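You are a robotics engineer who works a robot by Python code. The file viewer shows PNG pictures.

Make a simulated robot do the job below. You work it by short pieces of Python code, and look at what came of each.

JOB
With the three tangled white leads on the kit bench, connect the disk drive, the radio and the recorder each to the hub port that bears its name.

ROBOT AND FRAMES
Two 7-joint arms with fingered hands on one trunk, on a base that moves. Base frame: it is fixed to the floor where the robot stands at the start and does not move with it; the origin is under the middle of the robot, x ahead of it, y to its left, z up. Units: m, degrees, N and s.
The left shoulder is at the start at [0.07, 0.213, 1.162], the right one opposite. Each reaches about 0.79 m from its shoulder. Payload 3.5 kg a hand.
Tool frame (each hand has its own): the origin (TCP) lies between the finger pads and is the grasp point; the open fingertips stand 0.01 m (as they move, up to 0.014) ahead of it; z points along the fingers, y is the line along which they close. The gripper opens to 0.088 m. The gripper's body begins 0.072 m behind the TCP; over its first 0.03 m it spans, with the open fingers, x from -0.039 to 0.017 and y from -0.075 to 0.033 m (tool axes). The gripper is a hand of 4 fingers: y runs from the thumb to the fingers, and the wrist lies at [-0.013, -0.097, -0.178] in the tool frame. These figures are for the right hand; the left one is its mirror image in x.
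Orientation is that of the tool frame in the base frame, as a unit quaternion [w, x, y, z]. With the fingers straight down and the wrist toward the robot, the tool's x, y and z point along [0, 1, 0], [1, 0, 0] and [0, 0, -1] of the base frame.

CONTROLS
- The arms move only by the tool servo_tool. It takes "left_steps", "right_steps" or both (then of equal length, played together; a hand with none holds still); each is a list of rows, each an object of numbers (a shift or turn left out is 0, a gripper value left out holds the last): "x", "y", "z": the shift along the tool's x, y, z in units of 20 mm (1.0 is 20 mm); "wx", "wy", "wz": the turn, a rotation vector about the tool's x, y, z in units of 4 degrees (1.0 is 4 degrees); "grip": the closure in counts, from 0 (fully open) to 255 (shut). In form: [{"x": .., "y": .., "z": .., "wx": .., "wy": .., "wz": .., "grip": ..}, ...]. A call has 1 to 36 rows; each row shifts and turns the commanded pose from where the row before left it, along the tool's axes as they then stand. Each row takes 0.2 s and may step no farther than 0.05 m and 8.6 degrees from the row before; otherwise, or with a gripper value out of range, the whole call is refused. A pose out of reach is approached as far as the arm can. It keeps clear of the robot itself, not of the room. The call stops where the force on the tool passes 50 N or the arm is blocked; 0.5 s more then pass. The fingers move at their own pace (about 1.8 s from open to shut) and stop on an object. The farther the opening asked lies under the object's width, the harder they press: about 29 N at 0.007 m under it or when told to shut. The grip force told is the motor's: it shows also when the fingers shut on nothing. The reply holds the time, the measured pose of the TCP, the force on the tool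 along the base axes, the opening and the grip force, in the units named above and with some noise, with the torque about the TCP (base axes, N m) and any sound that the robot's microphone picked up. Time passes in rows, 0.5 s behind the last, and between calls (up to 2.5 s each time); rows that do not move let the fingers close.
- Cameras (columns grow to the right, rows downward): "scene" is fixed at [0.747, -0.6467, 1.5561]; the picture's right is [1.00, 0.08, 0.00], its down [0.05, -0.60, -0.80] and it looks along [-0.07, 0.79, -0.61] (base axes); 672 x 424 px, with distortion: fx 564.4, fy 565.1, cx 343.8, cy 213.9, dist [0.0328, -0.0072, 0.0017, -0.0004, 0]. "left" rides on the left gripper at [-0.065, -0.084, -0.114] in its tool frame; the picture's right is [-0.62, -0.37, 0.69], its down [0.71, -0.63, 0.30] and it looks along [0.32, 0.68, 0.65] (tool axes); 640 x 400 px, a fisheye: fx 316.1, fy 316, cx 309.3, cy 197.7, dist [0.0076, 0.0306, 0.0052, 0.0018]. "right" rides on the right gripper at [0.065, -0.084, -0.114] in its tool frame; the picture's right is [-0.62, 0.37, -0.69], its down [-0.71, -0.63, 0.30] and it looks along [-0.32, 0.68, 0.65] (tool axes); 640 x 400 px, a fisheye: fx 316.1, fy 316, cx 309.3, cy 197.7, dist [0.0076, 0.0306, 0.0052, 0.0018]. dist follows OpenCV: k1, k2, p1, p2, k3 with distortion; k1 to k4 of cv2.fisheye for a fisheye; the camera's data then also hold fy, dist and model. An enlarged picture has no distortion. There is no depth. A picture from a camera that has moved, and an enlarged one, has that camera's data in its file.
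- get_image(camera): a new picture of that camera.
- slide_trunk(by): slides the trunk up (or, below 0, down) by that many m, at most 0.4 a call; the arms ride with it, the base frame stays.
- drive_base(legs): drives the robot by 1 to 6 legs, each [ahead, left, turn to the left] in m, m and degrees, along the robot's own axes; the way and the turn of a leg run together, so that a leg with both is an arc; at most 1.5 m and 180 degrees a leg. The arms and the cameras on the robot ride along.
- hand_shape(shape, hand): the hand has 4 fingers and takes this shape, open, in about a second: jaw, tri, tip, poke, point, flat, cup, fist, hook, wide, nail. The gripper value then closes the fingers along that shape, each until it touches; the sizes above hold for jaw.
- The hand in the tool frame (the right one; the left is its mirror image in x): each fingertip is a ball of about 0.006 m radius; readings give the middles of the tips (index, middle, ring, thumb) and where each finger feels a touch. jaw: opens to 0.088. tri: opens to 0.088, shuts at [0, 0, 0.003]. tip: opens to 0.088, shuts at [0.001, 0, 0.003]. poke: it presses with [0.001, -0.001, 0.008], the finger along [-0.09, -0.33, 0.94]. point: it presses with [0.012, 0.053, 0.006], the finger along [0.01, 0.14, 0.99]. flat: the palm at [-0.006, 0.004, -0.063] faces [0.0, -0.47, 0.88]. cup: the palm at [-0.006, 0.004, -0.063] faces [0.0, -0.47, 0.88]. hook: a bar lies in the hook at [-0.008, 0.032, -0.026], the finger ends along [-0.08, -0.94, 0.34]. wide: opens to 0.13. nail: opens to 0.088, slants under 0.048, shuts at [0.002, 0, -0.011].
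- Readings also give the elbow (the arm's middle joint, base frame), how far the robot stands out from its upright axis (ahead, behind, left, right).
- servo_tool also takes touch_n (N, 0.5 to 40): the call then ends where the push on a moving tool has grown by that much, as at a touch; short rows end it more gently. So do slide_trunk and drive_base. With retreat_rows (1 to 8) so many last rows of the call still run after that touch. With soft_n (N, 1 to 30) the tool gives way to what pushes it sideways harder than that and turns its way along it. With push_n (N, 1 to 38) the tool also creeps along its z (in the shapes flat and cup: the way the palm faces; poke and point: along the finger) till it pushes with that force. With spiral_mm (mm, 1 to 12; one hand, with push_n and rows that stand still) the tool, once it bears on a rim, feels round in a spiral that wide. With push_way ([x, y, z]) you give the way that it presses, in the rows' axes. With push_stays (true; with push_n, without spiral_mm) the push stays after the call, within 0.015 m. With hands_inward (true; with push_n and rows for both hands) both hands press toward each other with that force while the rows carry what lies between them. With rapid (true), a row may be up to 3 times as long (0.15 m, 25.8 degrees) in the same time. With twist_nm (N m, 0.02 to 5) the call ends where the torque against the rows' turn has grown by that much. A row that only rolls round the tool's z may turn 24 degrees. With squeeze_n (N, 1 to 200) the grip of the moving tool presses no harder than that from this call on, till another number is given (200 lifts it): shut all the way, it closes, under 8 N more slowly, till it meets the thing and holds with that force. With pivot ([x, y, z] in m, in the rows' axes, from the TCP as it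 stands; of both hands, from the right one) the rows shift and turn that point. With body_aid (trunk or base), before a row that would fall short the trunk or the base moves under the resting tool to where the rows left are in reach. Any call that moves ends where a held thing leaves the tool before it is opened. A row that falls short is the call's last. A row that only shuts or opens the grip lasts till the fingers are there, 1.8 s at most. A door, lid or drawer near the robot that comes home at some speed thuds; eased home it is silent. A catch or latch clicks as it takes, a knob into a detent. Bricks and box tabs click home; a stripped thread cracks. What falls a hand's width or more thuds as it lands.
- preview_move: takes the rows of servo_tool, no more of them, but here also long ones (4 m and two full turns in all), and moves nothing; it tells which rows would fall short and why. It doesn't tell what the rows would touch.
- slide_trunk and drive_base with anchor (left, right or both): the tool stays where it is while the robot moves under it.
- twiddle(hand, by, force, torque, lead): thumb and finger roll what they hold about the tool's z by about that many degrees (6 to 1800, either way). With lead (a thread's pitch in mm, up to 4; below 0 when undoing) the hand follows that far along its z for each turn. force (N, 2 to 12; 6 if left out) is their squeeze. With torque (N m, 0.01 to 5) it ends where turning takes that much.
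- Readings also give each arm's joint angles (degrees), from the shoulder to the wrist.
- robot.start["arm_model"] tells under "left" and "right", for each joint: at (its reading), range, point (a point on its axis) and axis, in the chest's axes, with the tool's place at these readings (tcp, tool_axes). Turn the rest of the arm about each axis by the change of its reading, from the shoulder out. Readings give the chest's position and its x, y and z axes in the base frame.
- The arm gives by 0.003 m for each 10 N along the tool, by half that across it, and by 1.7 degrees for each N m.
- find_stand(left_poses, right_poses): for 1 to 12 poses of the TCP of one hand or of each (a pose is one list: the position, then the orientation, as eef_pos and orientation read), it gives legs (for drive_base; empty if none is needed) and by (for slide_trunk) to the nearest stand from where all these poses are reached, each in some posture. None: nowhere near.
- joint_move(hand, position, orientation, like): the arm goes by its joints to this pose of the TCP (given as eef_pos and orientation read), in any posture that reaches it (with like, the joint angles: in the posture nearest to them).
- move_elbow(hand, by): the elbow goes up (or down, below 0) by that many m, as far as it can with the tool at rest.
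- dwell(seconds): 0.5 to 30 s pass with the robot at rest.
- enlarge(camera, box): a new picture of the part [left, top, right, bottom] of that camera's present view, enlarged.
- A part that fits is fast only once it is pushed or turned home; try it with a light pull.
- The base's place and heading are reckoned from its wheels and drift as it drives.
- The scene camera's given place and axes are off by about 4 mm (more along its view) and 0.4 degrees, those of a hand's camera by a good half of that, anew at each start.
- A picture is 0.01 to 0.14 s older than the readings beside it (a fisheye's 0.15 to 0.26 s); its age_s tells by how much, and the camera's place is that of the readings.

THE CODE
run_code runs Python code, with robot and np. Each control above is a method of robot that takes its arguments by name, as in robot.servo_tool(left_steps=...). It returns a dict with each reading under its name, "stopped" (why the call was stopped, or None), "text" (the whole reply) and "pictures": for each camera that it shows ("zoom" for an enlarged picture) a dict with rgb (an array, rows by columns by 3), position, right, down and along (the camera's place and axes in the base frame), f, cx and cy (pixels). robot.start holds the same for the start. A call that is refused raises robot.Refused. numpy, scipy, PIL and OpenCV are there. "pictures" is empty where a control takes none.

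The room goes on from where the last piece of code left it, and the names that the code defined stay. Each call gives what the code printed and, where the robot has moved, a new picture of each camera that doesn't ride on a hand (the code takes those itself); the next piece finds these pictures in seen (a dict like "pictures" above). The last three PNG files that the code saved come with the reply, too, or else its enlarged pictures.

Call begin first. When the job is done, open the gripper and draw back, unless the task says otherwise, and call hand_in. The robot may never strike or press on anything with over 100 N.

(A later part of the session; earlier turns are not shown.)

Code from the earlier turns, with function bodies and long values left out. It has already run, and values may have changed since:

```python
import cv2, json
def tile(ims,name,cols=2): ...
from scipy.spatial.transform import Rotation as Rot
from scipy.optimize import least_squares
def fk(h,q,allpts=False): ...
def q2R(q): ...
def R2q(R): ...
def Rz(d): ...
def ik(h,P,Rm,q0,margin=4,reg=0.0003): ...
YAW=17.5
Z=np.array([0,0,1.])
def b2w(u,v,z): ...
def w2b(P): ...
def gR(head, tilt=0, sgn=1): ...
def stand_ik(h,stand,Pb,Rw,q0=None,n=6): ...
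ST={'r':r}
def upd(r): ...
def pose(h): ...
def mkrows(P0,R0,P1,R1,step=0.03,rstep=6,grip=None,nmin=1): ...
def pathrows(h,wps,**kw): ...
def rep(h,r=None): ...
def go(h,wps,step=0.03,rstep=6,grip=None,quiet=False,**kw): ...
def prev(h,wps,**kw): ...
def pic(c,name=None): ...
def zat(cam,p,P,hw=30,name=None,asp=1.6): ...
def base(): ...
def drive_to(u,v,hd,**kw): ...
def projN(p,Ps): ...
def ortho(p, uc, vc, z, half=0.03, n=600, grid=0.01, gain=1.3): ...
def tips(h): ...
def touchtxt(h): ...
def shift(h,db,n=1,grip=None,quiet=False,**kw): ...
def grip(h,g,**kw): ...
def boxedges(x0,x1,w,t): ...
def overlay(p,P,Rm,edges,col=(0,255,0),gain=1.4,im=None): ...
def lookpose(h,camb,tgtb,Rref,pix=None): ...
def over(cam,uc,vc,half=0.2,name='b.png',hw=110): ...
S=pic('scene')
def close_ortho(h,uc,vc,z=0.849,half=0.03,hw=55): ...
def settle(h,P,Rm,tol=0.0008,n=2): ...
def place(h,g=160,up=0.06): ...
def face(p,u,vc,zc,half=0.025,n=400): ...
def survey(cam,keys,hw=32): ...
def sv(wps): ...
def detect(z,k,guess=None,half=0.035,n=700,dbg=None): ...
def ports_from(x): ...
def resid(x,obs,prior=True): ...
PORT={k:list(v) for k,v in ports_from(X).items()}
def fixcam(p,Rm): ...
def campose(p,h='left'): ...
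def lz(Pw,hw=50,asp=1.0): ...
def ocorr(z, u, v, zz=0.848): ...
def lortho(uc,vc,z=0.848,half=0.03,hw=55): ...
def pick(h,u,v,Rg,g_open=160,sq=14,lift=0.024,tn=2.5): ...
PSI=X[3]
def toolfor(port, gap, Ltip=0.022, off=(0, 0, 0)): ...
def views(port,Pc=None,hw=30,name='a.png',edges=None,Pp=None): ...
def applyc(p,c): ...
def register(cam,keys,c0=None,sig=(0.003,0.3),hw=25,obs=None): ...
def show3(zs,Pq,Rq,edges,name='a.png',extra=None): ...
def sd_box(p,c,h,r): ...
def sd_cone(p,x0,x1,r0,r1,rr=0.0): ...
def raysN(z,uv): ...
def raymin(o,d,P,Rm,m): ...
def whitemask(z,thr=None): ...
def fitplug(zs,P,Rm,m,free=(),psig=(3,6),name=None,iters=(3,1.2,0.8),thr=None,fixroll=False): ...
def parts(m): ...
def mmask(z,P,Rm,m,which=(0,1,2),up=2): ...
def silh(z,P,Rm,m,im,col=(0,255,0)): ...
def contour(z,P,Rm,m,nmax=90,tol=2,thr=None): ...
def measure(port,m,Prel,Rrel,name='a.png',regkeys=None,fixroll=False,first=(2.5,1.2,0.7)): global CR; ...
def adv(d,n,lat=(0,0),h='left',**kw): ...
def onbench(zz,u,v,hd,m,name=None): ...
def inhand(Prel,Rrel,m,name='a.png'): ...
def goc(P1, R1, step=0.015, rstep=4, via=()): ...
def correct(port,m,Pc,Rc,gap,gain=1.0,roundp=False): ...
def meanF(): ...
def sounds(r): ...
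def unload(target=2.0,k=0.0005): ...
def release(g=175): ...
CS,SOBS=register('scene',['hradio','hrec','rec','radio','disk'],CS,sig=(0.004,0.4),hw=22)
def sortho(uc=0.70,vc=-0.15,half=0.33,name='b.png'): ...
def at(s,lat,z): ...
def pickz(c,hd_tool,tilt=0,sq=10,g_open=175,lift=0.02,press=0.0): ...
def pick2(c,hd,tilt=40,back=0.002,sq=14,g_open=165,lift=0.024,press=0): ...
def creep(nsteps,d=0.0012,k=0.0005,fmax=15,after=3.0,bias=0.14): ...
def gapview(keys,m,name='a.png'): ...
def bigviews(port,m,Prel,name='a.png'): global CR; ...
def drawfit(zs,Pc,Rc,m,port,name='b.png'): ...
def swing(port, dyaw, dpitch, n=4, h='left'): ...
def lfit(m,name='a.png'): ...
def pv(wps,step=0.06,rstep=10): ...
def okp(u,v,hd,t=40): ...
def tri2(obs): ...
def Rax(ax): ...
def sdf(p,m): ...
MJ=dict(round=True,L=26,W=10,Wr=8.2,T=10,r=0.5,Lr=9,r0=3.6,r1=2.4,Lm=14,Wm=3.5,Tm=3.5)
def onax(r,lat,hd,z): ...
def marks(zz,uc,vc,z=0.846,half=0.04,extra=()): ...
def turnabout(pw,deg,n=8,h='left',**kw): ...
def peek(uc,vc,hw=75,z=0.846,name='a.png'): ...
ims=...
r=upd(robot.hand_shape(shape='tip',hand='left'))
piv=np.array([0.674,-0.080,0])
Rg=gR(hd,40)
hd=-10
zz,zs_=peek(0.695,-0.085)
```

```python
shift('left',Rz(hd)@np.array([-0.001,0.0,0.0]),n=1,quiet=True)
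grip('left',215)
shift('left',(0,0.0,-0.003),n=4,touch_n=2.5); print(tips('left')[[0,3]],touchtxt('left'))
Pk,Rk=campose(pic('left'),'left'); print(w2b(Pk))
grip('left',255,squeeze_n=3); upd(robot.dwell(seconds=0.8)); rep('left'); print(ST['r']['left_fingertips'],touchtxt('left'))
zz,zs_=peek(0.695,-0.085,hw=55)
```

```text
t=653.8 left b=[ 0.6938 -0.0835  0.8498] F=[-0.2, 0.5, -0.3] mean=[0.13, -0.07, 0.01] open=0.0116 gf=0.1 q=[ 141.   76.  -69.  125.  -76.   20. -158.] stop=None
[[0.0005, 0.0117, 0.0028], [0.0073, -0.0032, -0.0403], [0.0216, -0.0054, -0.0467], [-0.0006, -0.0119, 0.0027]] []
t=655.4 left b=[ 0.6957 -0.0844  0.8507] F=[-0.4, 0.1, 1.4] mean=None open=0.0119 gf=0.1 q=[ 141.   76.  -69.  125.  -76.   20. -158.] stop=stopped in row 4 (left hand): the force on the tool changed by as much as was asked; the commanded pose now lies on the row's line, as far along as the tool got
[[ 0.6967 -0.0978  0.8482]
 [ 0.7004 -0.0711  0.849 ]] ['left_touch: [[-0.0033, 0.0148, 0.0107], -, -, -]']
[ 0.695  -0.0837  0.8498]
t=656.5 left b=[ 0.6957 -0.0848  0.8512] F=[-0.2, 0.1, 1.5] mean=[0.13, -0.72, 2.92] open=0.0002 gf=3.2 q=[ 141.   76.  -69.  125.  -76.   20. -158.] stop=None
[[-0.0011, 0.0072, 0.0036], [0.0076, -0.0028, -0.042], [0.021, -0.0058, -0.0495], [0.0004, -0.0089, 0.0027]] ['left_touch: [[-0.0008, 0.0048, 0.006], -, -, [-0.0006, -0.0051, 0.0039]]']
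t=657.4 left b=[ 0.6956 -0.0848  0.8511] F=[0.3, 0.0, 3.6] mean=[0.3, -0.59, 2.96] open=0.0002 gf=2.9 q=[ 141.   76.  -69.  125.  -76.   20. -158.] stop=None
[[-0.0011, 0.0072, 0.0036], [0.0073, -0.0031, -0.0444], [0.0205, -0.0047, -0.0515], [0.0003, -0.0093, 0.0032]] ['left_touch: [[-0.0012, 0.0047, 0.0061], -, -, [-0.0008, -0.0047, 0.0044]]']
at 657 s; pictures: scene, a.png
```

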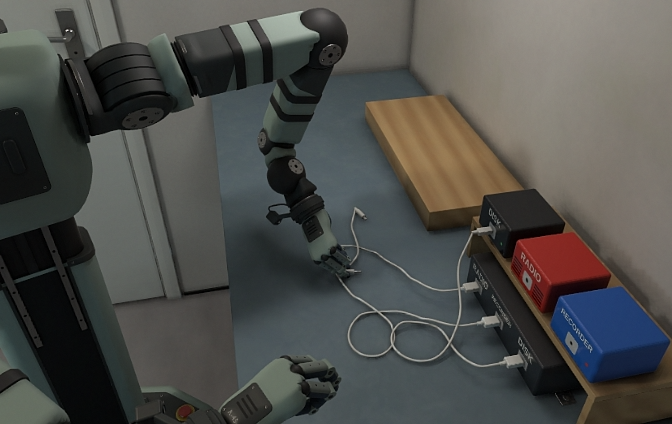

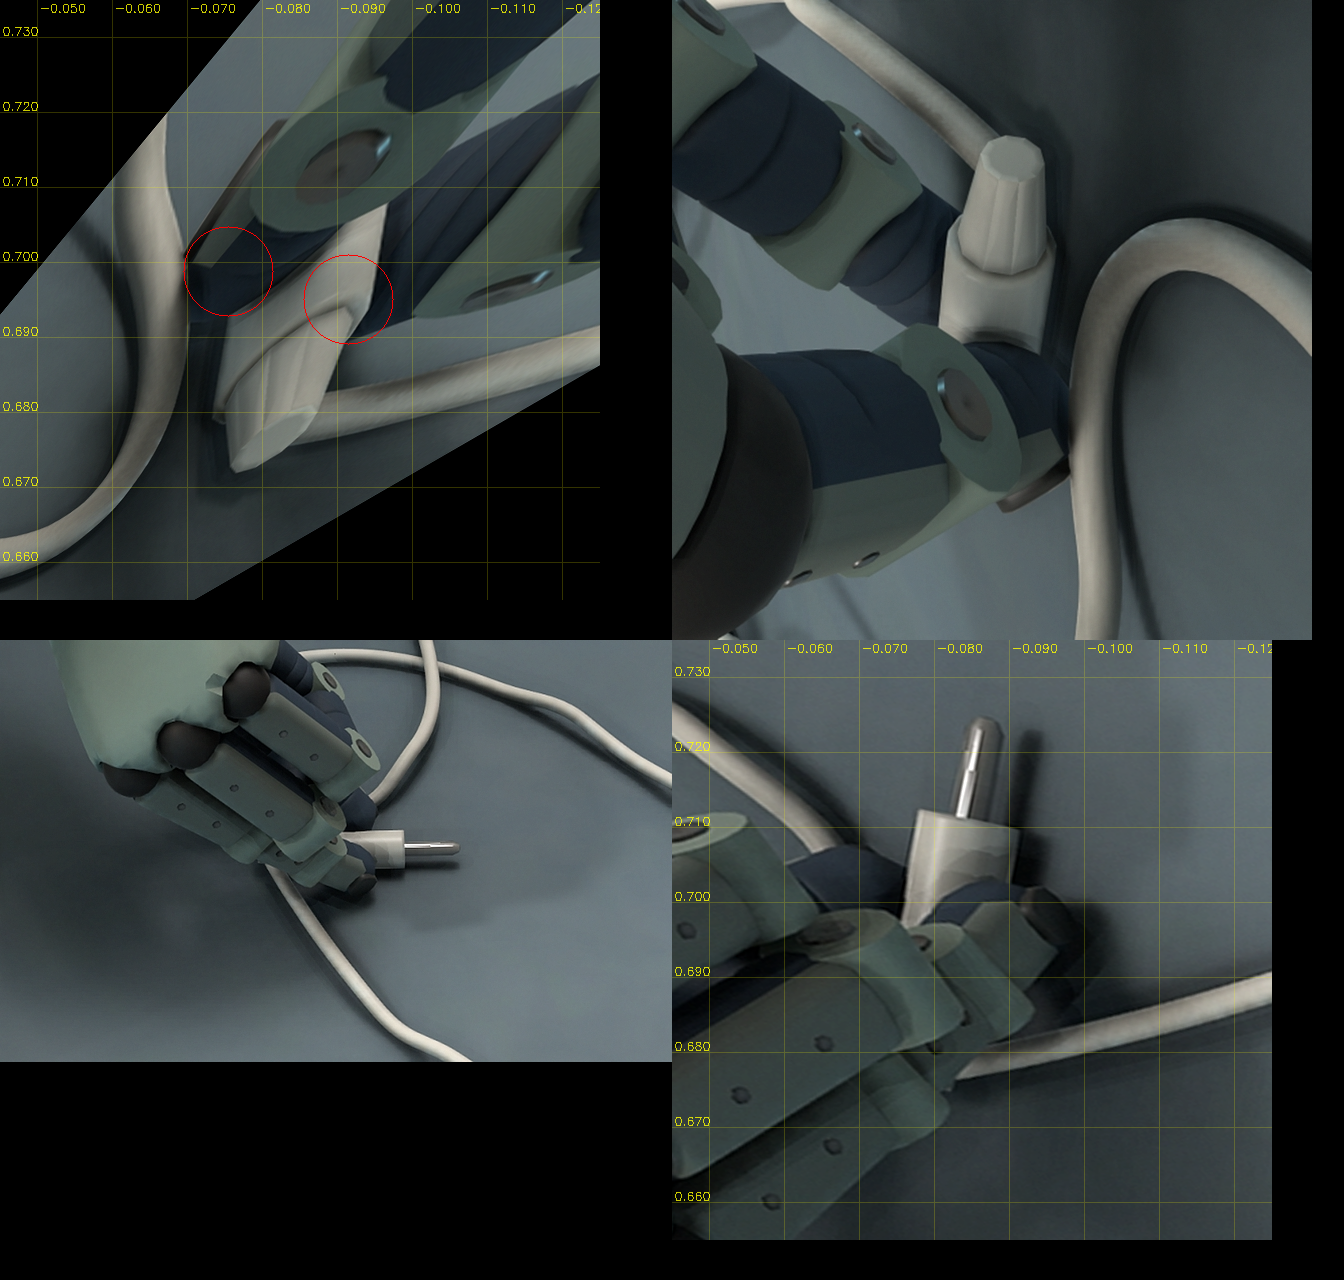

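```python
Prel=Rk.T@(b2w(0.6975,-0.0835,0.8465)-Pk); Rrel=Rk.T@Rz(YAW-9.0); print(Prel)
for i in range(2):
    shift('left',(0,0,0.008),n=3); print(ST['r']['left_fingertips'],touchtxt('left'))
upd(robot.dwell(seconds=0.5)); 
def two(m,name='a.png',fit=False):
    z1=lz(pose('left')[0],55); P,Rm=z1['tool']; z3=applyc(zat('scene',applyc(S,CS),P,20),CS)
    tile([silh(z,P+Rm@Prel,Rm@Rrel,m,np.clip(z['rgb']*1.3,0,255).astype(np.uint8)) for z in (z1,z3)],name); return z1,z3
z1,z3=two(MJ)
```

```text
[-0.0003 -0.0007  0.0041]
t=658.2 left b=[ 0.6959 -0.0838  0.8575] F=[-0.2, 0.3, -0.3] mean=None open=0.0002 gf=2.7 q=[ 141.   74.  -70.  126.  -77.   19. -158.] stop=None
[[-0.001, 0.0066, 0.0033], [0.0073, -0.0031, -0.0444], [0.0205, -0.0047, -0.0515], [0.0005, -0.01, 0.0029]] ['left_touch: [[-0.002, 0.0038, 0.0052], -, -, [-0.0007, -0.0055, 0.0048]]']
t=659.5 left b=[ 0.6949 -0.0827  0.8647] F=[-0.5, 0.3, -0.8] mean=None open=0.0002 gf=3.1 q=[ 145.   73.  -74.  128.  -77.   19. -158.] stop=None
[[-0.001, 0.0066, 0.0033], [0.0073, -0.0031, -0.0444], [0.0205, -0.0047, -0.0515], [0.0005, -0.01, 0.0029]] ['left_touch: [[-0.0014, 0.0034, 0.0052], -, -, [-0.0008, -0.0055, 0.0047]]']
at 660 s; pictures: scene, a.png
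```

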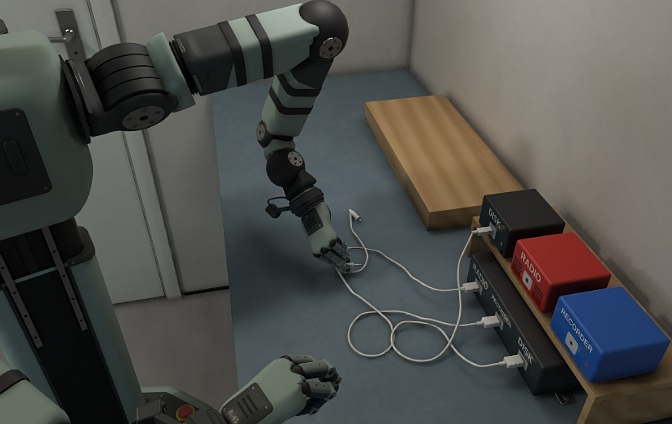

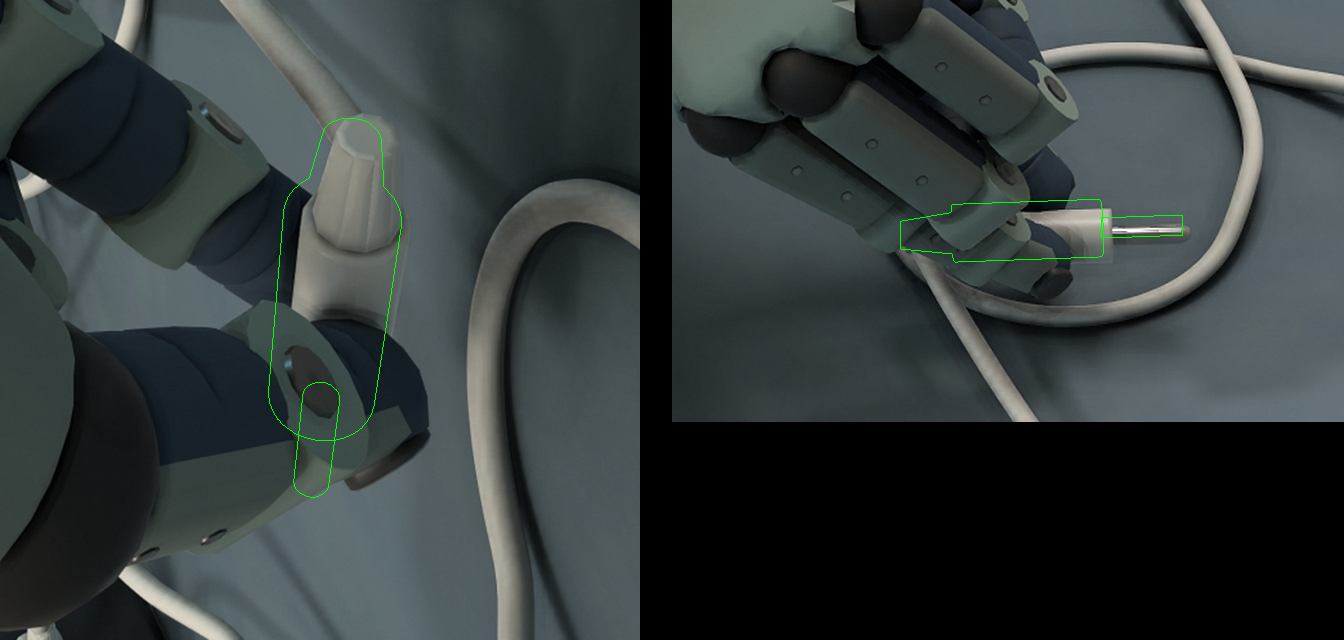

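```python
def held(): 
    print('  tips',ST['r']['left_fingertips'][0],ST['r']['left_fingertips'][3],touchtxt('left'))
go('left',[(b2w(0.70,-0.10,0.88),gR(-6,40)),(b2w(0.705,-0.17,0.89),gR(0,40))],step=0.008,rstep=2); held()
upd(robot.dwell(seconds=0.5)); z1,z3=two(MJ)
```

```text
t=662.9 left b=[ 0.7062 -0.1717  0.892 ] F=[0.3, 0.5, -0.4] mean=None open=0.0002 gf=2.8 q=[ 150.   66.  -54.  135.  -56.   42. -144.] stop=None
   err mm [ 1.2 -1.7  2. ] deg 0.28
  tips [-0.001, 0.0066, 0.0033] [0.0005, -0.01, 0.0029] ['left_touch: [[-0.0012, 0.0035, 0.0051], -, -, [-0.0011, -0.0048, 0.0047]]']
at 663 s; pictures: scene, a.png
```

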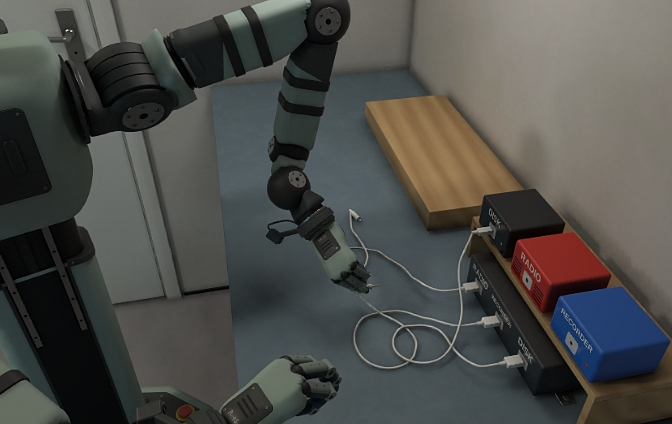

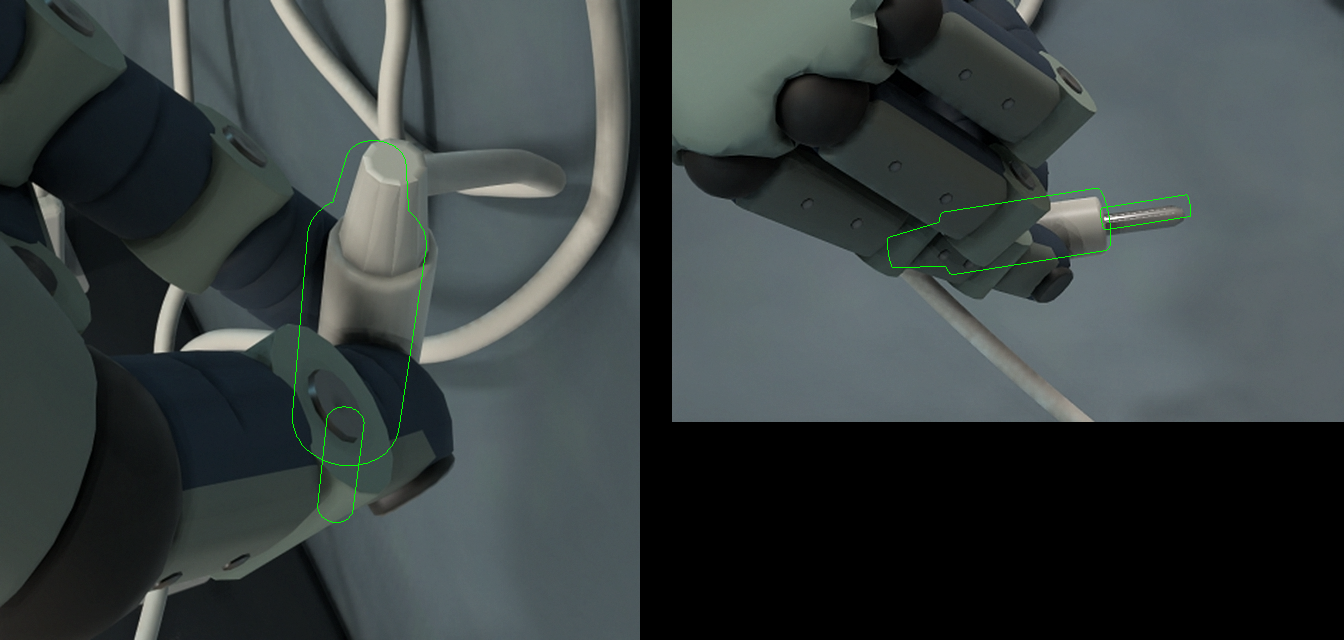

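```python
go('left',[(b2w(0.71,-0.19,0.94),gR(0,40)),(b2w(0.72,-0.26,0.965),gR(0,40))],step=0.008,rstep=2); held()
upd(robot.dwell(seconds=0.5)); 
z1=lz(pose('left')[0],55); P,Rm=z1['tool']; z3=zat('scene',applyc(S,CS),b2w(0.78,-0.27,0.88),75); pr=pic('right')
tile([silh(z1,P+Rm@Prel,Rm@Rrel,MJ,np.clip(z1['rgb']*1.3,0,255).astype(np.uint8)),np.clip(z3['rgb']*1.4,0,255).astype(np.uint8),pr['rgb']],'a.png')
```

```text
t=667.3 left b=[ 0.7178 -0.2603  0.9655] F=[0.0, 0.2, 0.1] mean=None open=0.0002 gf=3.0 q=[146.  32. -36. 135. -28.  46. -93.] stop=None
   err mm [-2.2 -0.3  0.5] deg 0.47
  tips [-0.001, 0.0066, 0.0033] [0.0005, -0.01, 0.0029] ['left_touch: [[-0.0029, 0.0046, 0.0061], -, -, [-0.0017, -0.0051, 0.005]]']
at 668 s; pictures: scene, a.png
```

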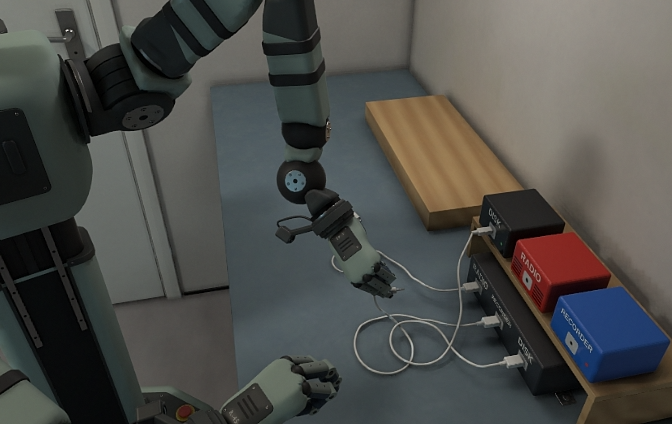

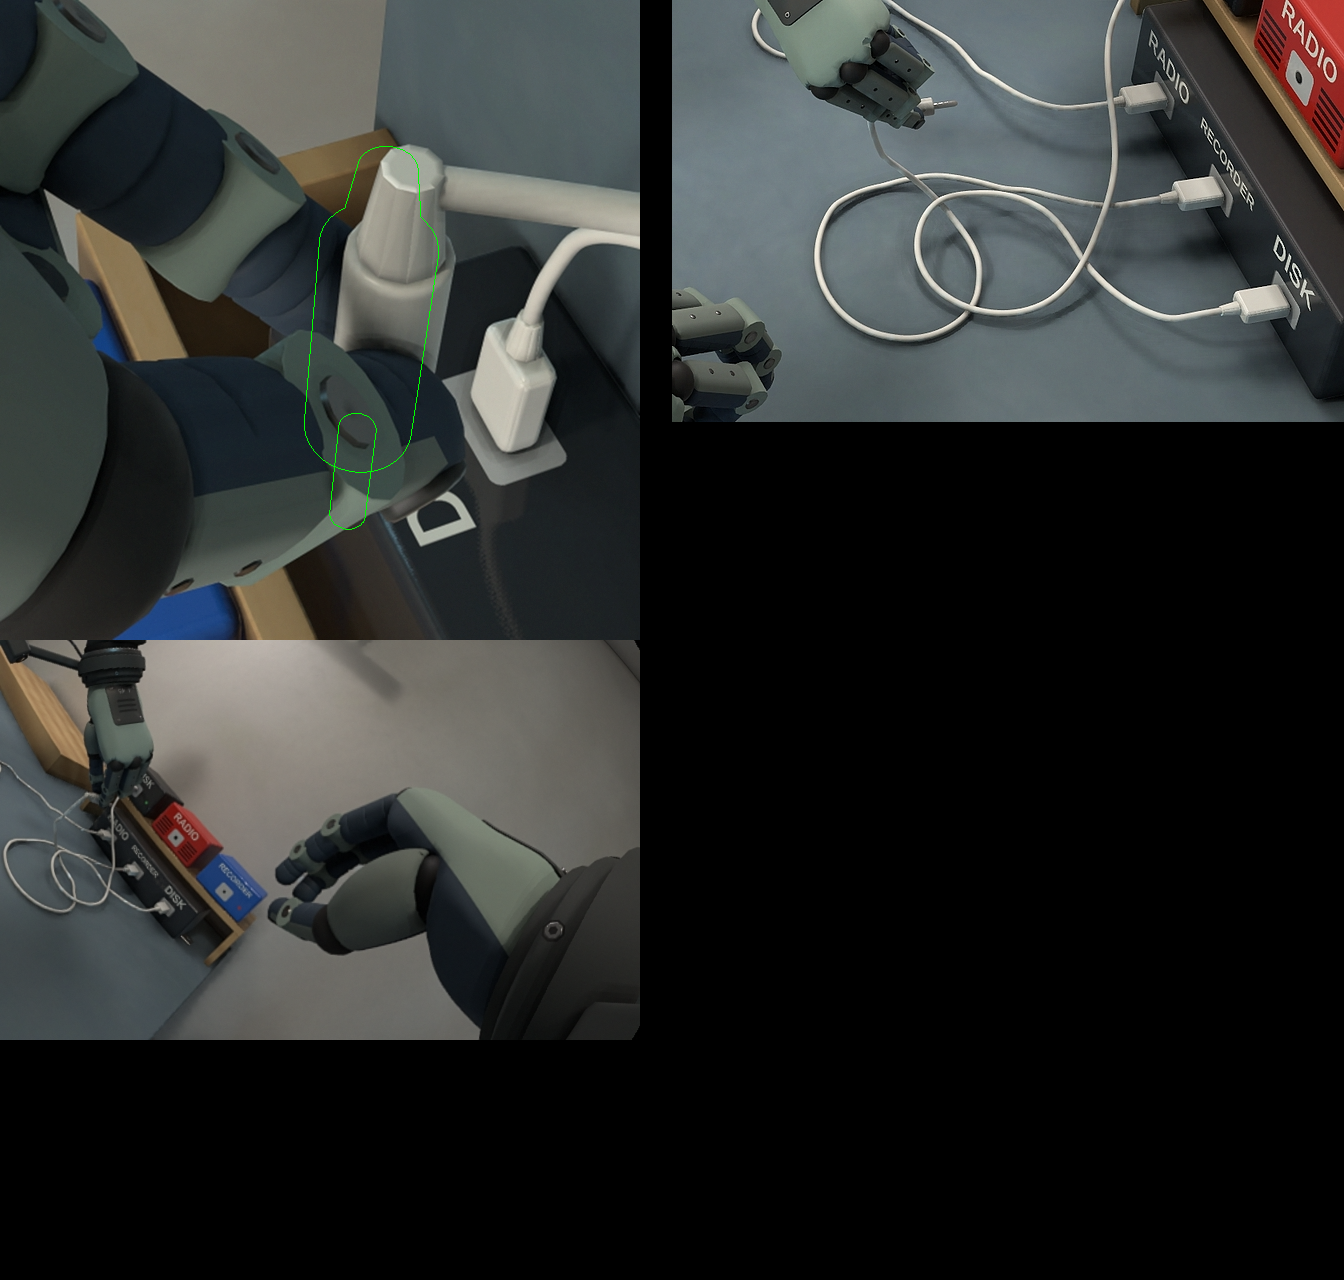

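```python
def wide(uc=0.78,vc=-0.30,z=0.90,hw=85):
    z1=lz(pose('left')[0],55); P,Rm=z1['tool']; z3=zat('scene',applyc(S,CS),b2w(uc,vc,z),hw); pr=pic('right'); z2=zat('right',pr,b2w(uc,vc,z),110,asp=1.0)
    tile([silh(z1,P+Rm@Prel,Rm@Rrel,MM,np.clip(z1['rgb']*1.3,0,255).astype(np.uint8)),np.clip(z3['rgb']*1.4,0,255).astype(np.uint8),np.clip(z2['rgb']*1.3,0,255).astype(np.uint8)],'a.png')
MM=MJ
pv([(b2w(0.73,-0.33,1.02),gR(0,40)),(b2w(0.80,-0.38,1.0),gR(0,40)),(b2w(0.925,-0.395,0.957),gR(0,40))])
go('left',[(b2w(0.73,-0.33,1.02),gR(0,40))],step=0.008,rstep=2); held()
upd(robot.dwell(seconds=0.5)); wide()
```

```text
7 every row is in reach
t=670.5 left b=[ 0.7313 -0.3299  1.02  ] F=[-0.1, -1.1, -0.3] mean=None open=0.0002 gf=3.3 q=[149.  16. -28. 126. -12.  32. -66.] stop=None
   err mm [1.3 0.1 0. ] deg 0.63
  tips [-0.001, 0.0066, 0.0033] [0.0005, -0.01, 0.0029] ['left_touch: [[-0.0015, 0.0033, 0.0059], -, -, [-0.0011, -0.005, 0.0051]]']
at 671 s; pictures: scene, a.png
```

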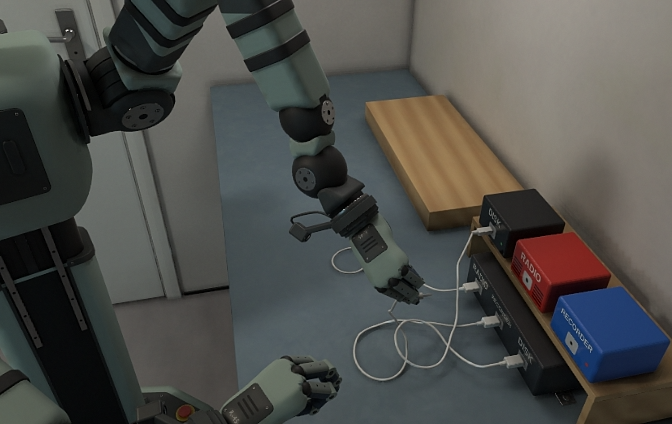

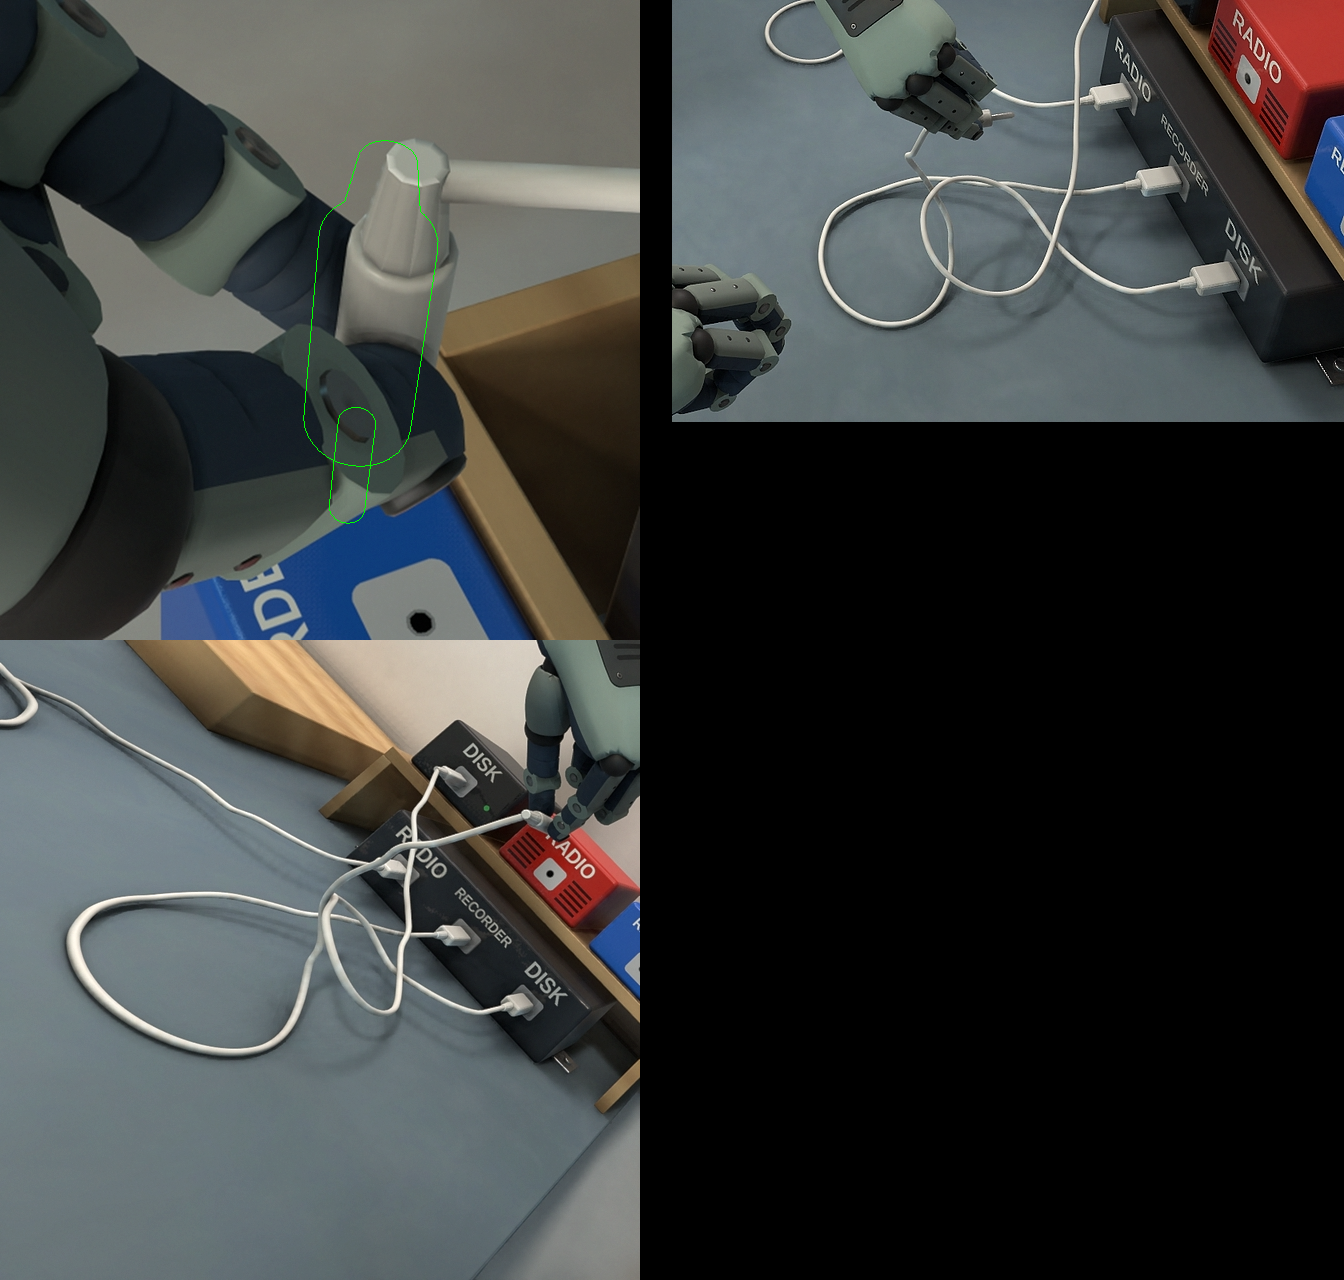

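```python
go('left',[(b2w(0.70,-0.36,1.06),gR(0,40)),(b2w(0.71,-0.41,1.08),gR(0,40))],step=0.008,rstep=2); held()
upd(robot.dwell(seconds=0.5)); wide(0.76,-0.32,0.93)
```

```text
t=674.5 left b=[ 0.7095 -0.4085  1.0806] F=[-0.7, -0.3, 1.1] mean=None open=0.0002 gf=2.8 q=[151.   3. -18. 117.  -1.  18. -48.] stop=None
   err mm [-0.5  1.5  0.6] deg 0.3
  tips [-0.001, 0.0066, 0.0033] [0.0005, -0.01, 0.0029] ['left_touch: [[-0.0018, 0.0036, 0.0062], -, -, [-0.0006, -0.0046, 0.0048]]']
at 675 s; pictures: scene, a.png
```

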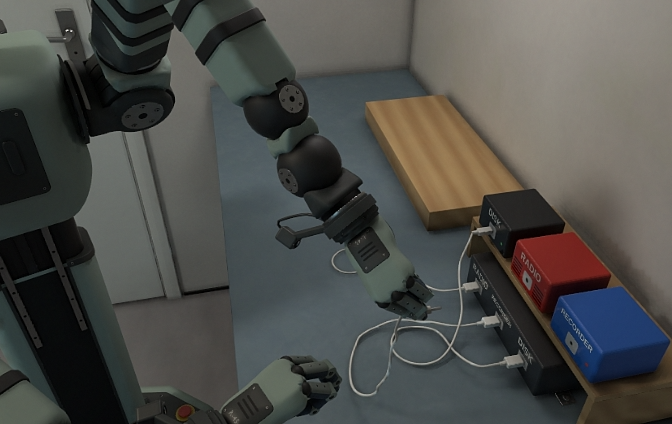

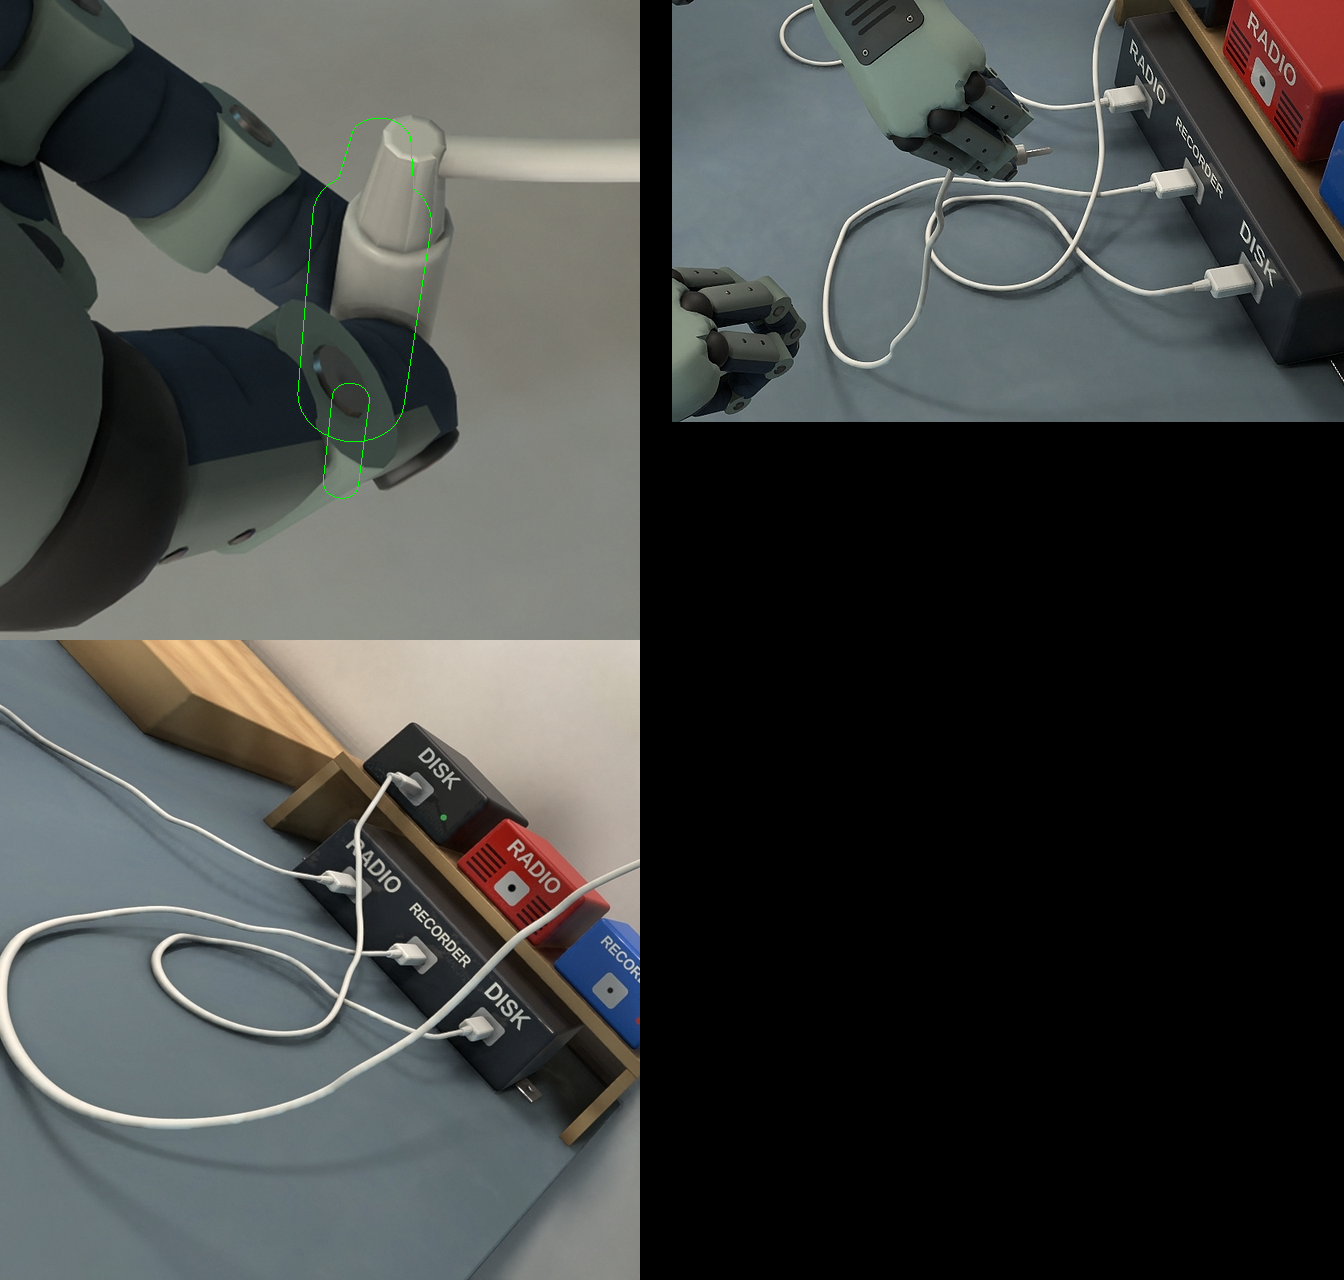

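```python
go('left',[(b2w(0.80,-0.40,1.01),gR(1,40)),(b2w(0.875,-0.396,0.959),gR(1,40))],step=0.008,rstep=2); held()
r=upd(robot.slide_trunk(by=-0.08,anchor='left')); rep('left'); held(); rep('right'); print(r['chest position'])
upd(robot.dwell(seconds=0.5))
CR,_=register('right',['radio'],np.zeros(6))
zs,P,Rm=bigviews('rec',MJ,Prel)
```

```text
t=680.9 left b=[ 0.8763 -0.3972  0.9578] F=[0.0, -0.3, -0.2] mean=None open=0.0002 gf=3.3 q=[122.  26. -25.  82. -16.  16. -60.] stop=None
   err mm [ 1.3 -1.2 -1.2] deg 0.32
  tips [-0.001, 0.0066, 0.0033] [0.0005, -0.01, 0.0029] ['left_touch: [[-0.002, 0.0032, 0.0058], -, -, [-0.0015, -0.0053, 0.0051]]']
t=682.9 left b=[ 0.8764 -0.3976  0.9582] F=[0.0, -0.3, 0.6] mean=None open=0.0002 gf=3.0 q=[134.  23. -29.  85. -16.   8. -61.] stop=None
  tips [-0.001, 0.0066, 0.0033] [0.0005, -0.01, 0.0029] ['left_touch: [[-0.0013, 0.0021, 0.0066], -, -, [-0.0013, -0.0048, 0.0047]]']
t=682.9 right b=[ 0.5877 -0.4735  0.9715] F=[-0.2, 0.1, 0.0] mean=None open=0.0069 gf=0.0 q=[ 76. -18.  76.  16. -20. -57. -82.] stop=None
[0.1693, 0.0175, 1.1305]
radio [-0.   0.1  1.2]
right [-0.0064 -0.0428 -0.6455] [-0.0389  0.0475 -0.0028] rms 0.0037349164204692293
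radio [-0.  0. -0.]
right [-0.0052 -0.0443 -0.6455] [-0.0389  0.0475 -0.0032] rms 2.5019318232776142e-05
at 683 s; pictures: scene, a.png
```

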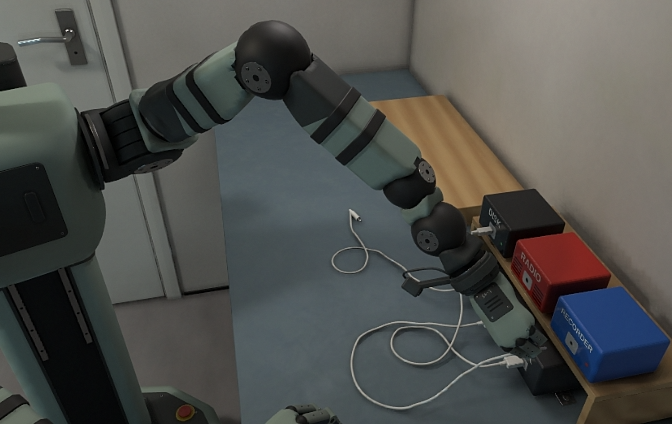

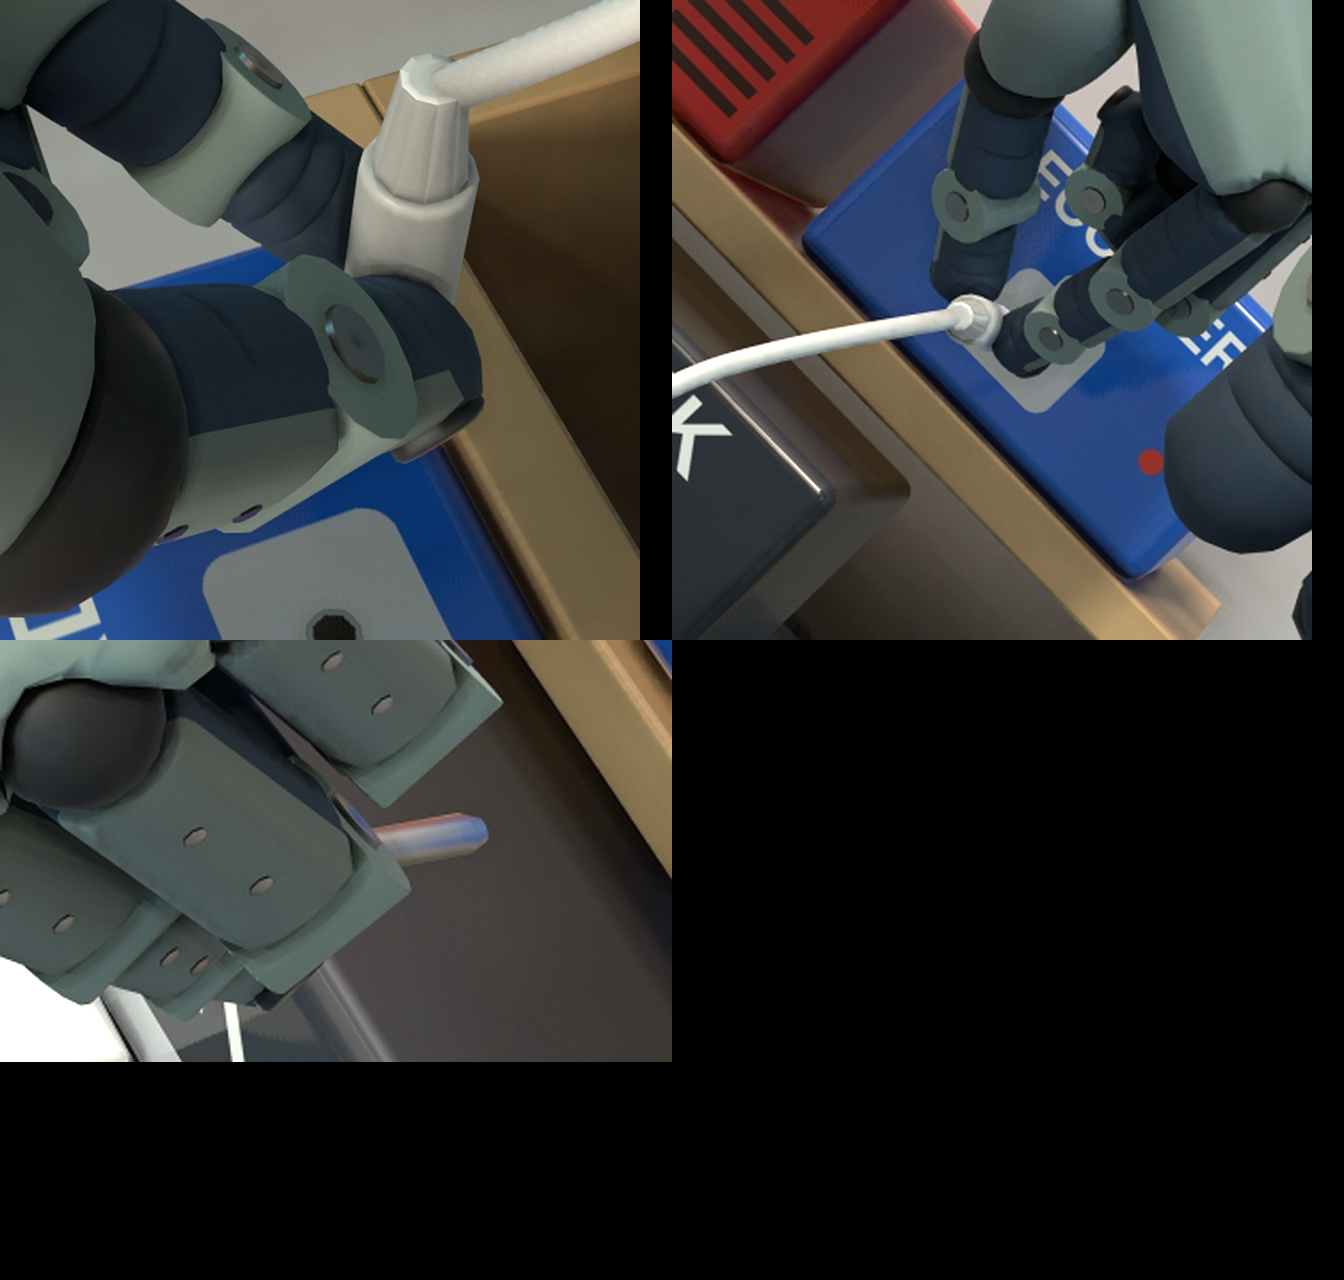

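```python
MJ.update(Wr=10,r0=3.9,r1=2.4); 
P1,R1,mc=fitplug([zs[0]],P+Rm@(Prel+np.array([-0.001,-0.001,0.002])),Rm@Rrel,MJ,iters=(2.0,1.0,0.6),psig=(2,6),fixroll=True)
print(np.round(Rm.T@(P1-P)*1000,1))
Xr,e=tri2([(zs[0],(430,78)),(zs[1],(962-672,318))]); print('rear',w2b(Xr),e, 'model rear',w2b(P1-R1[:,0]*0.022))
ims=[silh(z,P1,R1,MJ,np.clip(z['rgb']*1.3,0,255).astype(np.uint8)) for z in zs]
for z,im in zip(zs,ims):
    q=projN(z,b2w(*PORT['rec'])[None])[0]; cv2.circle(im,(int(q[0]),int(q[1])),4,(255,0,0),1)
tile(ims,'a.png')
```

```text
plug [ 0.8808 -0.3938  0.9525] yaw,pitch(down+),roll [ 6.8 -1.2 -0.1] {}
[-0.1 -2.9  6.3]
rear [ 0.8569 -0.396   0.9521] [0.08 0.08] model rear [ 0.8589 -0.3964  0.952 ]
at 683 s; pictures: a.png
```

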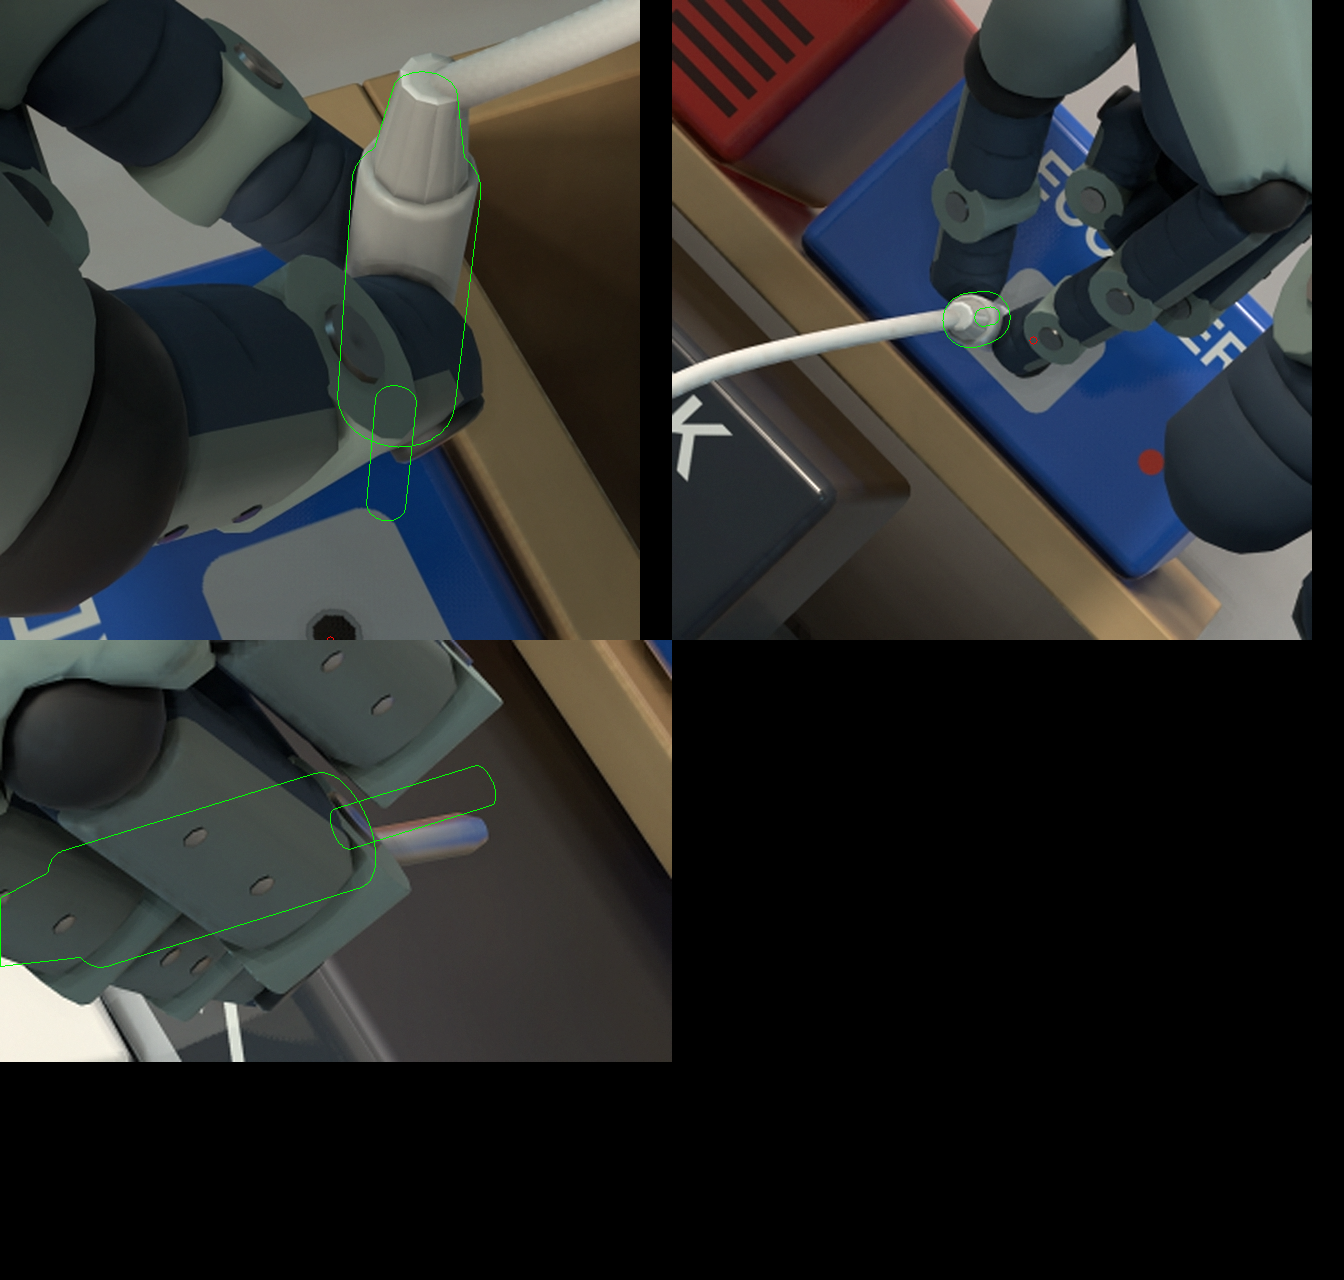

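```python
def fitround(zs,P0,R0,m,pts,port=None,name='a.png',iters=(1.5,0.8,0.6),usec=(0,),wc=0.5):
    # pts: list of (view index, 'tip'|'rear'|'face', (col,row), sigma mm)
    off={'tip':(m['L']/2+m['Lm'])/1000,'rear':-(m['L']/2+m['Lr'])/1000,'face':m['L']/2000}
    x=np.zeros(5)
    un=lambda x:(P0+R0@x[:3]/1000,R0@Rot.from_rotvec(np.radians([0,x[3],x[4]])).as_matrix())
    rays=[(zs[i]['position'],raysN(zs[i],np.array([uv],float))[0],off[k],sg) for i,k,uv,sg in pts]
    for it,tol in enumerate(iters):
        Pc,Rc=un(x); uvs=[contour(zs[i],Pc,Rc,m,tol=tol*1.5) for i in usec]; ds=[raysN(zs[i],uv) for i,uv in zip(usec,uvs)]; sc=(0.5,0.3,0.2)[min(it,2)]
        def f(x):
            Pc,Rc=un(x); out=[x[:3]/5,x[3:]/10]
            for i,d in zip(usec,ds):
                s=raymin(zs[i]['position'],d,Pc,Rc,m)[0]; out.append(wc*np.sign(s)*np.sqrt(2*(np.sqrt(1+(s/sc)**2)-1)))
            for o,d,a,sg in rays: out.append(np.cross(d,Pc+Rc[:,0]*a-o)*1000/sg)
            return np.concatenate(out)
        x=least_squares(f,x,max_nfev=25,jac=lambda x:np.array([(f(x+e*0.03)-f(x-e*0.03))/0.06 for e in np.eye(len(x))]).T).x
    Pc,Rc=un(x); ims=[silh(z,Pc,Rc,m,np.clip(z['rgb']*1.35,0,255).astype(np.uint8)) for z in zs]
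    for i,uv in zip(usec,uvs):
        for a in uv: cv2.circle(ims[i],(int(a[0]),int(a[1])),1,(255,0,0),-1)
    a=Rz(YAW).T@Rc[:,0]; print('plug',w2b(Pc),'yaw',round(np.degrees(np.arctan2(a[1],a[0])),1),'pitch(down+)',round(-np.degrees(np.arcsin(a[2])),1),'res',[round(np.linalg.norm(np.cross(d,Pc+Rc[:,0]*a_-o))*1000,2) for o,d,a_,sg in rays])
    if port:
        print('tip-port (along,left,up)',np.round(Rz(YAW+PSI).T@(Pc+Rc[:,0]*off['tip']-b2w(*PORT[port]))*1000,1))
        for z,im in zip(zs,ims):
            q=projN(z,b2w(*PORT[port])[None])[0]; cv2.circle(im,(int(q[0]),int(q[1])),4,(255,0,0),1)
    tile(ims,name); return Pc,Rc
Pc,Rc=fitround(zs,P1-R1[:,0]*0.001,R1,MJ,[(0,'rear',(430,78),0.3),(1,'rear',(290,318),0.3),(2,'tip',(484,190),0.2)],'rec')
```

```text
plug [ 0.8791 -0.3952  0.9519] yaw 2.2 pitch(down+) 0.5 res [np.float64(0.16), np.float64(0.11), np.float64(0.02)]
tip-port (along,left,up) [-35.5   1.6  -2.1]
at 683 s; pictures: a.png
```

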